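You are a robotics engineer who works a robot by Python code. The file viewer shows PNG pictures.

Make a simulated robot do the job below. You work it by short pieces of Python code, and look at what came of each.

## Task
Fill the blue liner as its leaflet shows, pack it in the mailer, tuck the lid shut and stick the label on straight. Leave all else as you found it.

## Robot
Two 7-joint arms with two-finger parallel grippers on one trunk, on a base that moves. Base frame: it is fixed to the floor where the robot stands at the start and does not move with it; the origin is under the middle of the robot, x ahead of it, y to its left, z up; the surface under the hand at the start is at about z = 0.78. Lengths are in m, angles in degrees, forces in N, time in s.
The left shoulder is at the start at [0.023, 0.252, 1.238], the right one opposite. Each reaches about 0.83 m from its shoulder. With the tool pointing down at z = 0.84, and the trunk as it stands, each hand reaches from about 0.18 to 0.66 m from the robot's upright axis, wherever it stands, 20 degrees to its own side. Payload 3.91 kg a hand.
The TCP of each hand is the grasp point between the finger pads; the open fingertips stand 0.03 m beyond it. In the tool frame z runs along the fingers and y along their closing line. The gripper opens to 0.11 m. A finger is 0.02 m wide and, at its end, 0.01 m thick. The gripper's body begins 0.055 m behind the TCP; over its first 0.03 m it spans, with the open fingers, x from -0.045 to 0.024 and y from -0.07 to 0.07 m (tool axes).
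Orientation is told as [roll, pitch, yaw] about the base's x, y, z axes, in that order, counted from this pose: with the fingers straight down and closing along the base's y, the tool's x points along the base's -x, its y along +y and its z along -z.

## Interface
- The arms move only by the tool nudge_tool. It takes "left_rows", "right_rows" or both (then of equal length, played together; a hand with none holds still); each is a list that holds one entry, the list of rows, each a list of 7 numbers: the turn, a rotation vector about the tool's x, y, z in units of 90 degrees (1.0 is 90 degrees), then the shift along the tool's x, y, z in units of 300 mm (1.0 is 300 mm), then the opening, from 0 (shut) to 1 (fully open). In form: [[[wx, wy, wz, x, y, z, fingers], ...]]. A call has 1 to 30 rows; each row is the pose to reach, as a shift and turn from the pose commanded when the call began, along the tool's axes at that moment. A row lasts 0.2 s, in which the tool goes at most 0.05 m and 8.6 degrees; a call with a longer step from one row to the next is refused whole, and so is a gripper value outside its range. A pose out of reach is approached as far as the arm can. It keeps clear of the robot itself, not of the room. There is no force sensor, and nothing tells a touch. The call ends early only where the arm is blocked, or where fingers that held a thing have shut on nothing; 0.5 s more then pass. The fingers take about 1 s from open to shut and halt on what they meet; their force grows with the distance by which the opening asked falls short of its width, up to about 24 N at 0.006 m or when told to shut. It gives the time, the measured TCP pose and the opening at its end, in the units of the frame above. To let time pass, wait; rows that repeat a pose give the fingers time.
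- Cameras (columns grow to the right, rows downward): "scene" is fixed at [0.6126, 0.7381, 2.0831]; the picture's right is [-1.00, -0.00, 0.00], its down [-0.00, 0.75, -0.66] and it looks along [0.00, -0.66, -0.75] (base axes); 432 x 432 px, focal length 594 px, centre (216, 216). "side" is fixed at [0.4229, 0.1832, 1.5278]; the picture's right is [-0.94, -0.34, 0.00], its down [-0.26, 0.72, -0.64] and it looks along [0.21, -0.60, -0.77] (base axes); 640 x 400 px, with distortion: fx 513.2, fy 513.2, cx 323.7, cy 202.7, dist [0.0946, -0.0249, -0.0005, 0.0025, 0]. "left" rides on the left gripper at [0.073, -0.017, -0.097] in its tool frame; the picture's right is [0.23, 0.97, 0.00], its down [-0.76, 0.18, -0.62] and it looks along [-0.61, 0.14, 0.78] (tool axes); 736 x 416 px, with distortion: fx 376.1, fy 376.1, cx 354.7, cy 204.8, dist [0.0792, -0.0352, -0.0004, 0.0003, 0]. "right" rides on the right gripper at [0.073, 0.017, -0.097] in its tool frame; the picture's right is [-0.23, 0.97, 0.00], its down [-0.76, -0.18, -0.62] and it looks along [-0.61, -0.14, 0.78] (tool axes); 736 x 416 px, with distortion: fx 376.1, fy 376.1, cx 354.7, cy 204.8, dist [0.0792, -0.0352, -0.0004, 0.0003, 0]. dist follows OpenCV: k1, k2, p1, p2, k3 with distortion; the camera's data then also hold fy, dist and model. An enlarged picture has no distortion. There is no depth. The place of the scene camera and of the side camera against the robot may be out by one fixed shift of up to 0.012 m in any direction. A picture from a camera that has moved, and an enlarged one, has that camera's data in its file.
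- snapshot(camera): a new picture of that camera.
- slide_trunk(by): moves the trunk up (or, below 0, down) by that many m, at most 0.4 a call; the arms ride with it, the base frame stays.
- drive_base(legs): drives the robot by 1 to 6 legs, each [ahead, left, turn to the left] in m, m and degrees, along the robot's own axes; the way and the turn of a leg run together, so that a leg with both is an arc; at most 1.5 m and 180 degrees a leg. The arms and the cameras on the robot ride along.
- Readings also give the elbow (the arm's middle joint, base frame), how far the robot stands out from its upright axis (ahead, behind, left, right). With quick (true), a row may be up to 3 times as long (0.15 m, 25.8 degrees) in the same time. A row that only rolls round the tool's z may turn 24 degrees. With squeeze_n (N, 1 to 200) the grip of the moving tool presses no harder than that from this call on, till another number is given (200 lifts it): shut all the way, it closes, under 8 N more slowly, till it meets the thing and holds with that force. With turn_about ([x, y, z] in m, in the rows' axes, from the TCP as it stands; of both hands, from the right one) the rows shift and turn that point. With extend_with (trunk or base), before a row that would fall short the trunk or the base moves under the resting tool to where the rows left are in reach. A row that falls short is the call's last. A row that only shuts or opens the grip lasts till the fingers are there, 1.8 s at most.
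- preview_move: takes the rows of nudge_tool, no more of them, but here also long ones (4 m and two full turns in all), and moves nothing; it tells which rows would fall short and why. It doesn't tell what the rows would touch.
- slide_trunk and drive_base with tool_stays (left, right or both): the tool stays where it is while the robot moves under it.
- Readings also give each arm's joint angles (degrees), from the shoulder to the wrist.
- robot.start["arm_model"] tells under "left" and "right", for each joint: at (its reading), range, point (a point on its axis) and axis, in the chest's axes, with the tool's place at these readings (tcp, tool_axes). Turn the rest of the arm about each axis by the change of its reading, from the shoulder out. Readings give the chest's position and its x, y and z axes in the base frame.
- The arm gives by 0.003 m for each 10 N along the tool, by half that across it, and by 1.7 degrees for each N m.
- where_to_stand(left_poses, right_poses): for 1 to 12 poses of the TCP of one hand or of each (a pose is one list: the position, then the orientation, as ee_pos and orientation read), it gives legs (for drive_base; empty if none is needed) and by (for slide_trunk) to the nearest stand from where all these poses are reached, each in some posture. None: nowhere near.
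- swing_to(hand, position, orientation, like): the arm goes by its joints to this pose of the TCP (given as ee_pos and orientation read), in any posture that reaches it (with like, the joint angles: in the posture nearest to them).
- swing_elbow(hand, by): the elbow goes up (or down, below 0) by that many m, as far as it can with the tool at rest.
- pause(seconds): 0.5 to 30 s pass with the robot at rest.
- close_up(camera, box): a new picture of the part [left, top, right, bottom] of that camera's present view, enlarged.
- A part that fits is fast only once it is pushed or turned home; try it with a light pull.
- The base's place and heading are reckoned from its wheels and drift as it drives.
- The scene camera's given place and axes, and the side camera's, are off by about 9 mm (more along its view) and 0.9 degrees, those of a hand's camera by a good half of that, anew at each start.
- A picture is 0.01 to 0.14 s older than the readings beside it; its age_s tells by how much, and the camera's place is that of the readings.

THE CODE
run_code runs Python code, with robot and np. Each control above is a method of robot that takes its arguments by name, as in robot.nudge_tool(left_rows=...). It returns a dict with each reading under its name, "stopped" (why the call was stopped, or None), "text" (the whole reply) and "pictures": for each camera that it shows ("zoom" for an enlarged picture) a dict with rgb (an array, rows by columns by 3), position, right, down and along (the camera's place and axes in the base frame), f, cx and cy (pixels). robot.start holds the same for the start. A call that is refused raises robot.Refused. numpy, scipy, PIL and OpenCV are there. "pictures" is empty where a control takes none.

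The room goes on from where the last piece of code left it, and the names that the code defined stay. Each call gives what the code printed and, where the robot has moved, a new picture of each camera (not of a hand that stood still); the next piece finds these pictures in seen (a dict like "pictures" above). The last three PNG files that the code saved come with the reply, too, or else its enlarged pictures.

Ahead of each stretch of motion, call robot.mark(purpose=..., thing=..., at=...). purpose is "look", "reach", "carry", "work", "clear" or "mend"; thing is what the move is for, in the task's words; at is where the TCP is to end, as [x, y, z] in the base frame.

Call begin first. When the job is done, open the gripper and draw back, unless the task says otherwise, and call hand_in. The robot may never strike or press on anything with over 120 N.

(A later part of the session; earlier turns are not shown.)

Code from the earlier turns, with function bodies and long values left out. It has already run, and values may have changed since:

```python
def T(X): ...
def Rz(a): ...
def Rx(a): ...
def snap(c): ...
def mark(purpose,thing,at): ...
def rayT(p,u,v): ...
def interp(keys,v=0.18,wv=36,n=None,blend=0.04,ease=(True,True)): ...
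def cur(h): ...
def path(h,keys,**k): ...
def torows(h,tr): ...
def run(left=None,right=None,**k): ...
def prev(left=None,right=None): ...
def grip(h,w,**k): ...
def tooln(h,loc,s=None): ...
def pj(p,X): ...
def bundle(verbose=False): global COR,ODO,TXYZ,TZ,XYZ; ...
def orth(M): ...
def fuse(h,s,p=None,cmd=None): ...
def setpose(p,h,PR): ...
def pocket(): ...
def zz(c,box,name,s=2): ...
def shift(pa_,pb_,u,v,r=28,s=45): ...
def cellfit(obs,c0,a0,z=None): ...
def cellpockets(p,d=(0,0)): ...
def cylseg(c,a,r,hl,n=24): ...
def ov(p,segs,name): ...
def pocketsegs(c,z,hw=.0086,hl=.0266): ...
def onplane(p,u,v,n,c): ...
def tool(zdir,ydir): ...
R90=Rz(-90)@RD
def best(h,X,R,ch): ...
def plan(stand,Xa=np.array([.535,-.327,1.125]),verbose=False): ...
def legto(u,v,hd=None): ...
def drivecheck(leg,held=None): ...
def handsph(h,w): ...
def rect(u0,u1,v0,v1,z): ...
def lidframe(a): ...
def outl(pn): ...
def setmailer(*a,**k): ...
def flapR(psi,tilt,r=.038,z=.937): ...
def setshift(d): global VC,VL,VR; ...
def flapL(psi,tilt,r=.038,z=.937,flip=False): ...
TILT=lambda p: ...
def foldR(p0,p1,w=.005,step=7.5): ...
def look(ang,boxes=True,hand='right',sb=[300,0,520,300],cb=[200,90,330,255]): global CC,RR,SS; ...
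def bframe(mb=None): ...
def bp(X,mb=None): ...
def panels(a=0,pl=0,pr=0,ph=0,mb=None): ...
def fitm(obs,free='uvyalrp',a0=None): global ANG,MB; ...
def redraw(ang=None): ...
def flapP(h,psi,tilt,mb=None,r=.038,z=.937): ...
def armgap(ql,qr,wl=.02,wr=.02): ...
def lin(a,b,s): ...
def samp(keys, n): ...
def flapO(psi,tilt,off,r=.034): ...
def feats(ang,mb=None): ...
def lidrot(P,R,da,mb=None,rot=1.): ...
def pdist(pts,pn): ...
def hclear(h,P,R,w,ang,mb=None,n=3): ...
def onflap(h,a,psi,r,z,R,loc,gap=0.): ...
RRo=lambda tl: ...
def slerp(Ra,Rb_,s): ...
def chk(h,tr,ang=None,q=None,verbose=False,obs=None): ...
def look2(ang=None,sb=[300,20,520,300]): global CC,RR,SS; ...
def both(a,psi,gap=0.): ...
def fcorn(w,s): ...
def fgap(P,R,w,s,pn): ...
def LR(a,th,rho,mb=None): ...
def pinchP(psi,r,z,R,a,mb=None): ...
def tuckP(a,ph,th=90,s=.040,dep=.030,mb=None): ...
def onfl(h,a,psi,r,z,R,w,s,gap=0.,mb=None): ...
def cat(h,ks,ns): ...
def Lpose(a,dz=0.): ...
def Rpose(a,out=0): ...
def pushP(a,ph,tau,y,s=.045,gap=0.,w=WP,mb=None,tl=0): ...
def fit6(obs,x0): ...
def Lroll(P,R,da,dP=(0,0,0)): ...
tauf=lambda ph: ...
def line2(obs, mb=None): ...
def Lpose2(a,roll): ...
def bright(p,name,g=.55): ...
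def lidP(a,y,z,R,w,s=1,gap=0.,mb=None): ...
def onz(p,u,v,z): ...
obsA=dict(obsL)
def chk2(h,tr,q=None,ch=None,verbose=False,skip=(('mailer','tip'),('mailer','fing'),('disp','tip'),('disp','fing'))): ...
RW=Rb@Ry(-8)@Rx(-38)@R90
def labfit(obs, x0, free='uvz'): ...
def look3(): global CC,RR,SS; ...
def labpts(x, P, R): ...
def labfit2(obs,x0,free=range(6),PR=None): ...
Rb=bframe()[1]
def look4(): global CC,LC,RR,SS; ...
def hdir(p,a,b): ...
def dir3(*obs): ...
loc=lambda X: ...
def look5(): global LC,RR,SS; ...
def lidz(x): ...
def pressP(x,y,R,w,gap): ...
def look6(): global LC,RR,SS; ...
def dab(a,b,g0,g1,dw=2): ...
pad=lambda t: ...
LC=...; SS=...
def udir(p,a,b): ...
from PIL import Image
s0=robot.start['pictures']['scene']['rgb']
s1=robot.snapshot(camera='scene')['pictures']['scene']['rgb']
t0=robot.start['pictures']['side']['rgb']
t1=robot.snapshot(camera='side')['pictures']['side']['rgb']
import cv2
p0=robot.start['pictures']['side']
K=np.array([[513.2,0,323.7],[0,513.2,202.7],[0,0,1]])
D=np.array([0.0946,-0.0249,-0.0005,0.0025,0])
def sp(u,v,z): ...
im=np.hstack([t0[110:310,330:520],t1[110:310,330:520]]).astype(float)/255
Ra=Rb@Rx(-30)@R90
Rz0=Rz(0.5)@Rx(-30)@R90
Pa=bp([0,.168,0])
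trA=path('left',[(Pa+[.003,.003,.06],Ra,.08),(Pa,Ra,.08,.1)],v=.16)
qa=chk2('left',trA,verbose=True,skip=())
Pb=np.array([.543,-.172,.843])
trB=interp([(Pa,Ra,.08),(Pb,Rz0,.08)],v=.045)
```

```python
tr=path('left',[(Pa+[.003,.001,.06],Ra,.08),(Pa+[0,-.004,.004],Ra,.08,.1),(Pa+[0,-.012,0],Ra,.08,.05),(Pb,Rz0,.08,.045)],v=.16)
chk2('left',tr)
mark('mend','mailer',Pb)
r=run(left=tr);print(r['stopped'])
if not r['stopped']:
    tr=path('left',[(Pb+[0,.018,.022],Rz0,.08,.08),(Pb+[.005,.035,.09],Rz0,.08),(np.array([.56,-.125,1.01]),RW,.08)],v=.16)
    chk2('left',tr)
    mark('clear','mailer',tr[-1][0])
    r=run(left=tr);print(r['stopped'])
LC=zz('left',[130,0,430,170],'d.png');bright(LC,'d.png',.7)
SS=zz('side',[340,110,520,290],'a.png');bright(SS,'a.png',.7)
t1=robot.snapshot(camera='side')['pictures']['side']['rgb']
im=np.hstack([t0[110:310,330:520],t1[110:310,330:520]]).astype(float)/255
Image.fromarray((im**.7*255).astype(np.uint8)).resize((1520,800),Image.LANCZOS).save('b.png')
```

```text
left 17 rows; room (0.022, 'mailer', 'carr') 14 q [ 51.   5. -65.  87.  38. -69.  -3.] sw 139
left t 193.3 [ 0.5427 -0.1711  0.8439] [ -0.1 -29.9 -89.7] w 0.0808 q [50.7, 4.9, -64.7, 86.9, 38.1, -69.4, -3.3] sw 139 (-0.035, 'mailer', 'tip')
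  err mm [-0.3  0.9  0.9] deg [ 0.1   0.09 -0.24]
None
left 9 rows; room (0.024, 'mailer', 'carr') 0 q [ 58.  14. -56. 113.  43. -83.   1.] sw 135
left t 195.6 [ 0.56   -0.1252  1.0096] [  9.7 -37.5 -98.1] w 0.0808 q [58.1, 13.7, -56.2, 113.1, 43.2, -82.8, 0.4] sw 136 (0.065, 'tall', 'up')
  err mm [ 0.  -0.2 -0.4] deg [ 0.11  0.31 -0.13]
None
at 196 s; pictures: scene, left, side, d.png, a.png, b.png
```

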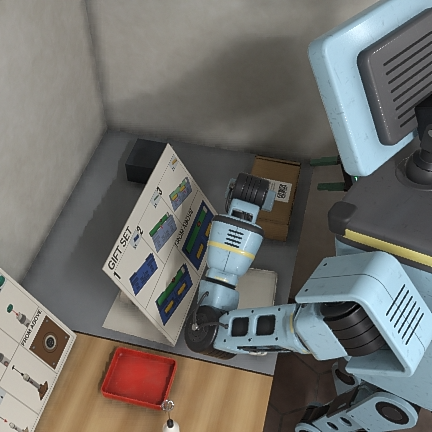

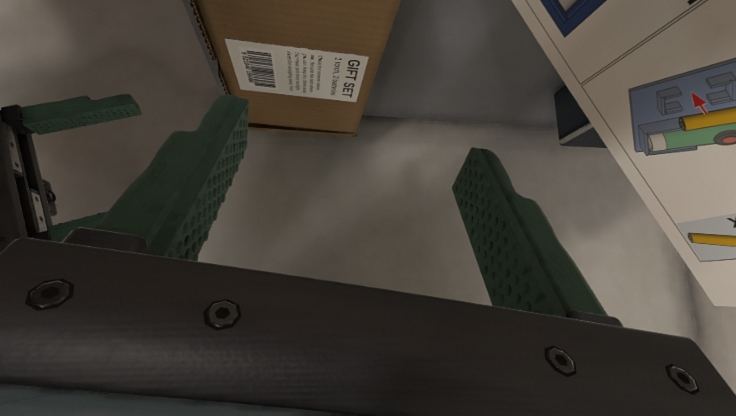

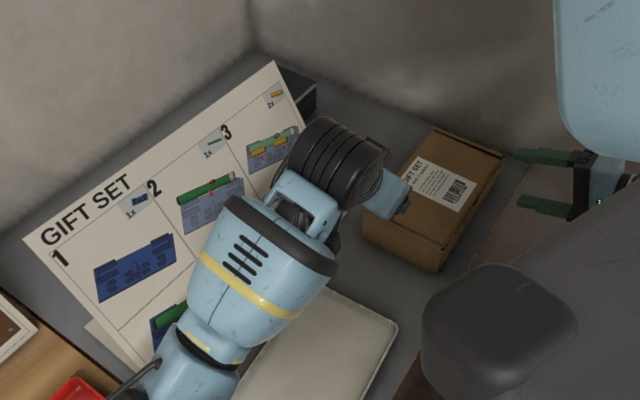

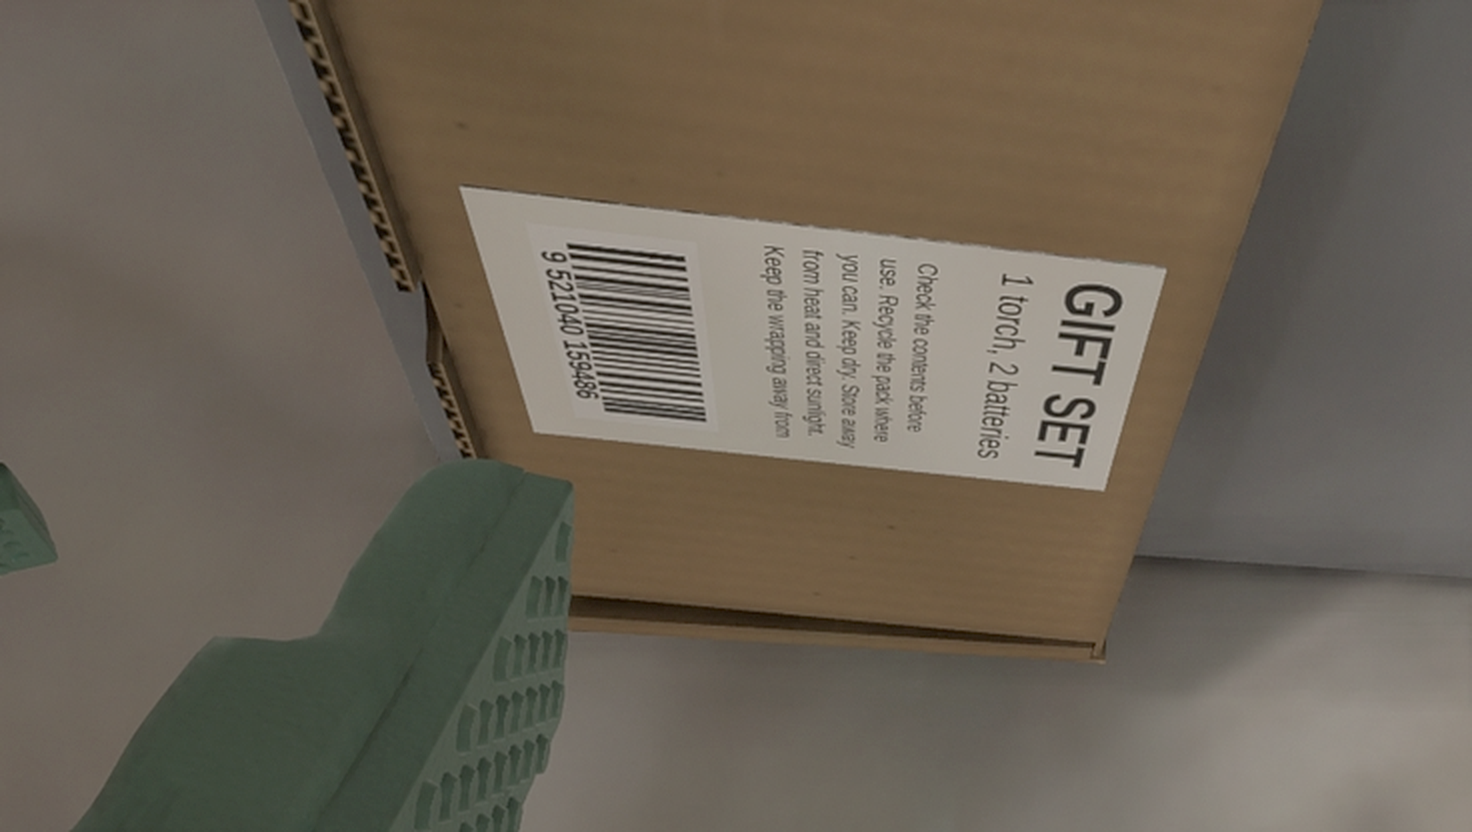

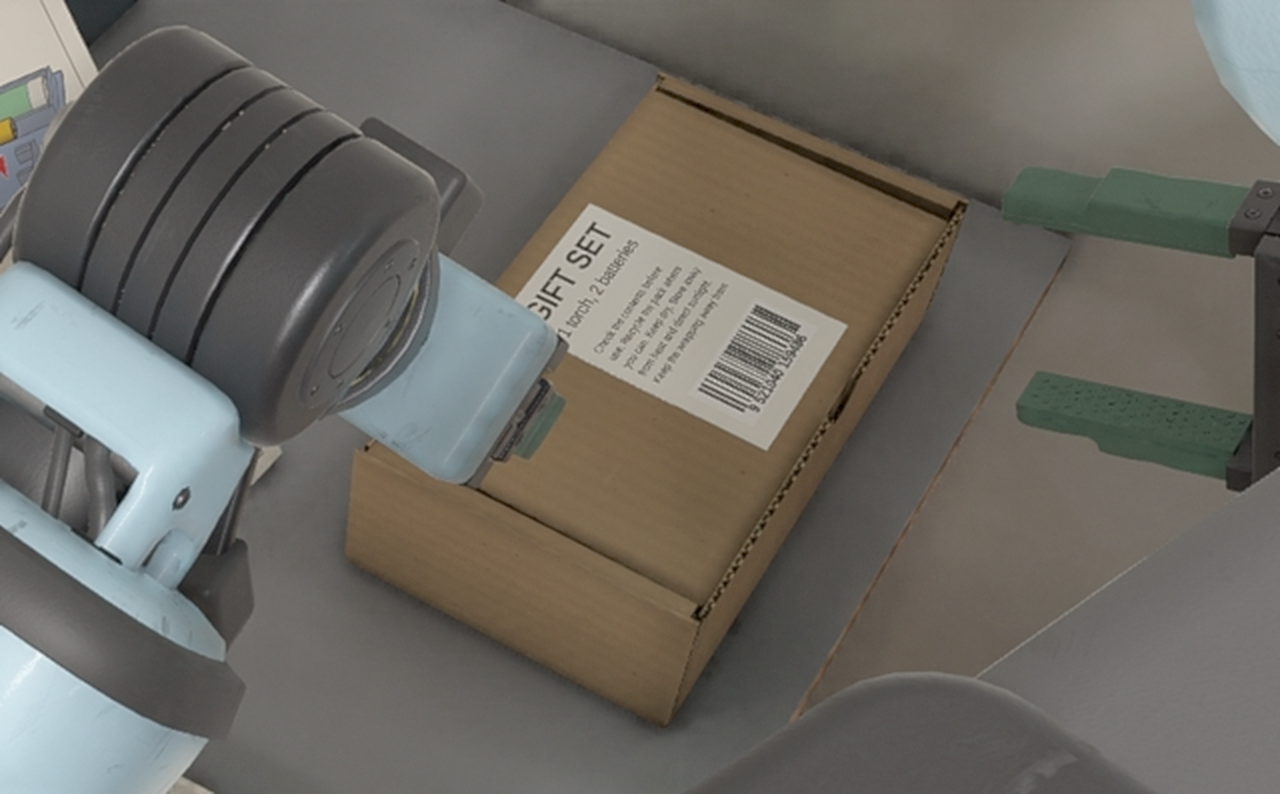

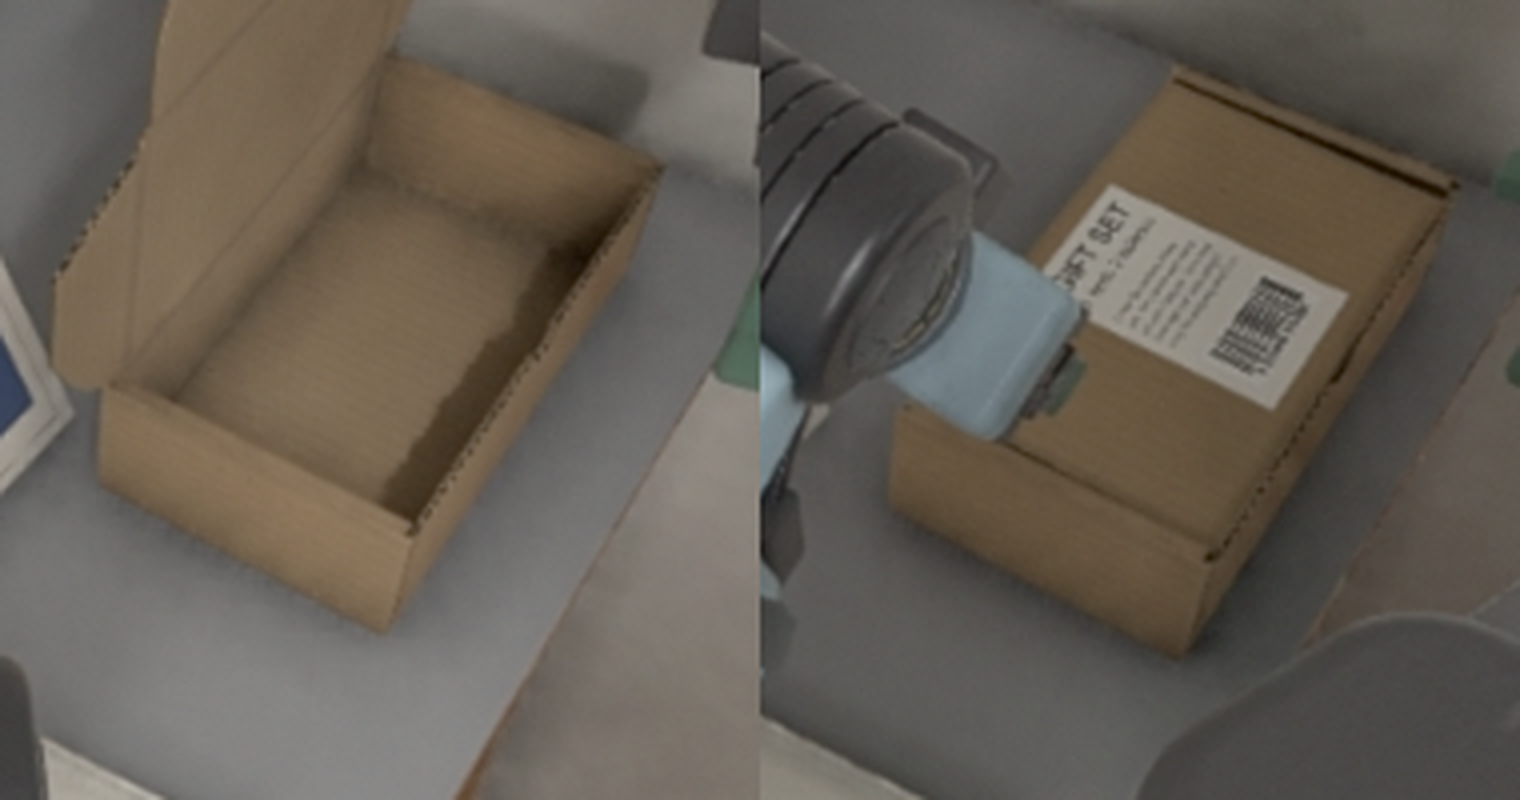

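Request:
hand_in()

```text
Handed in.
```

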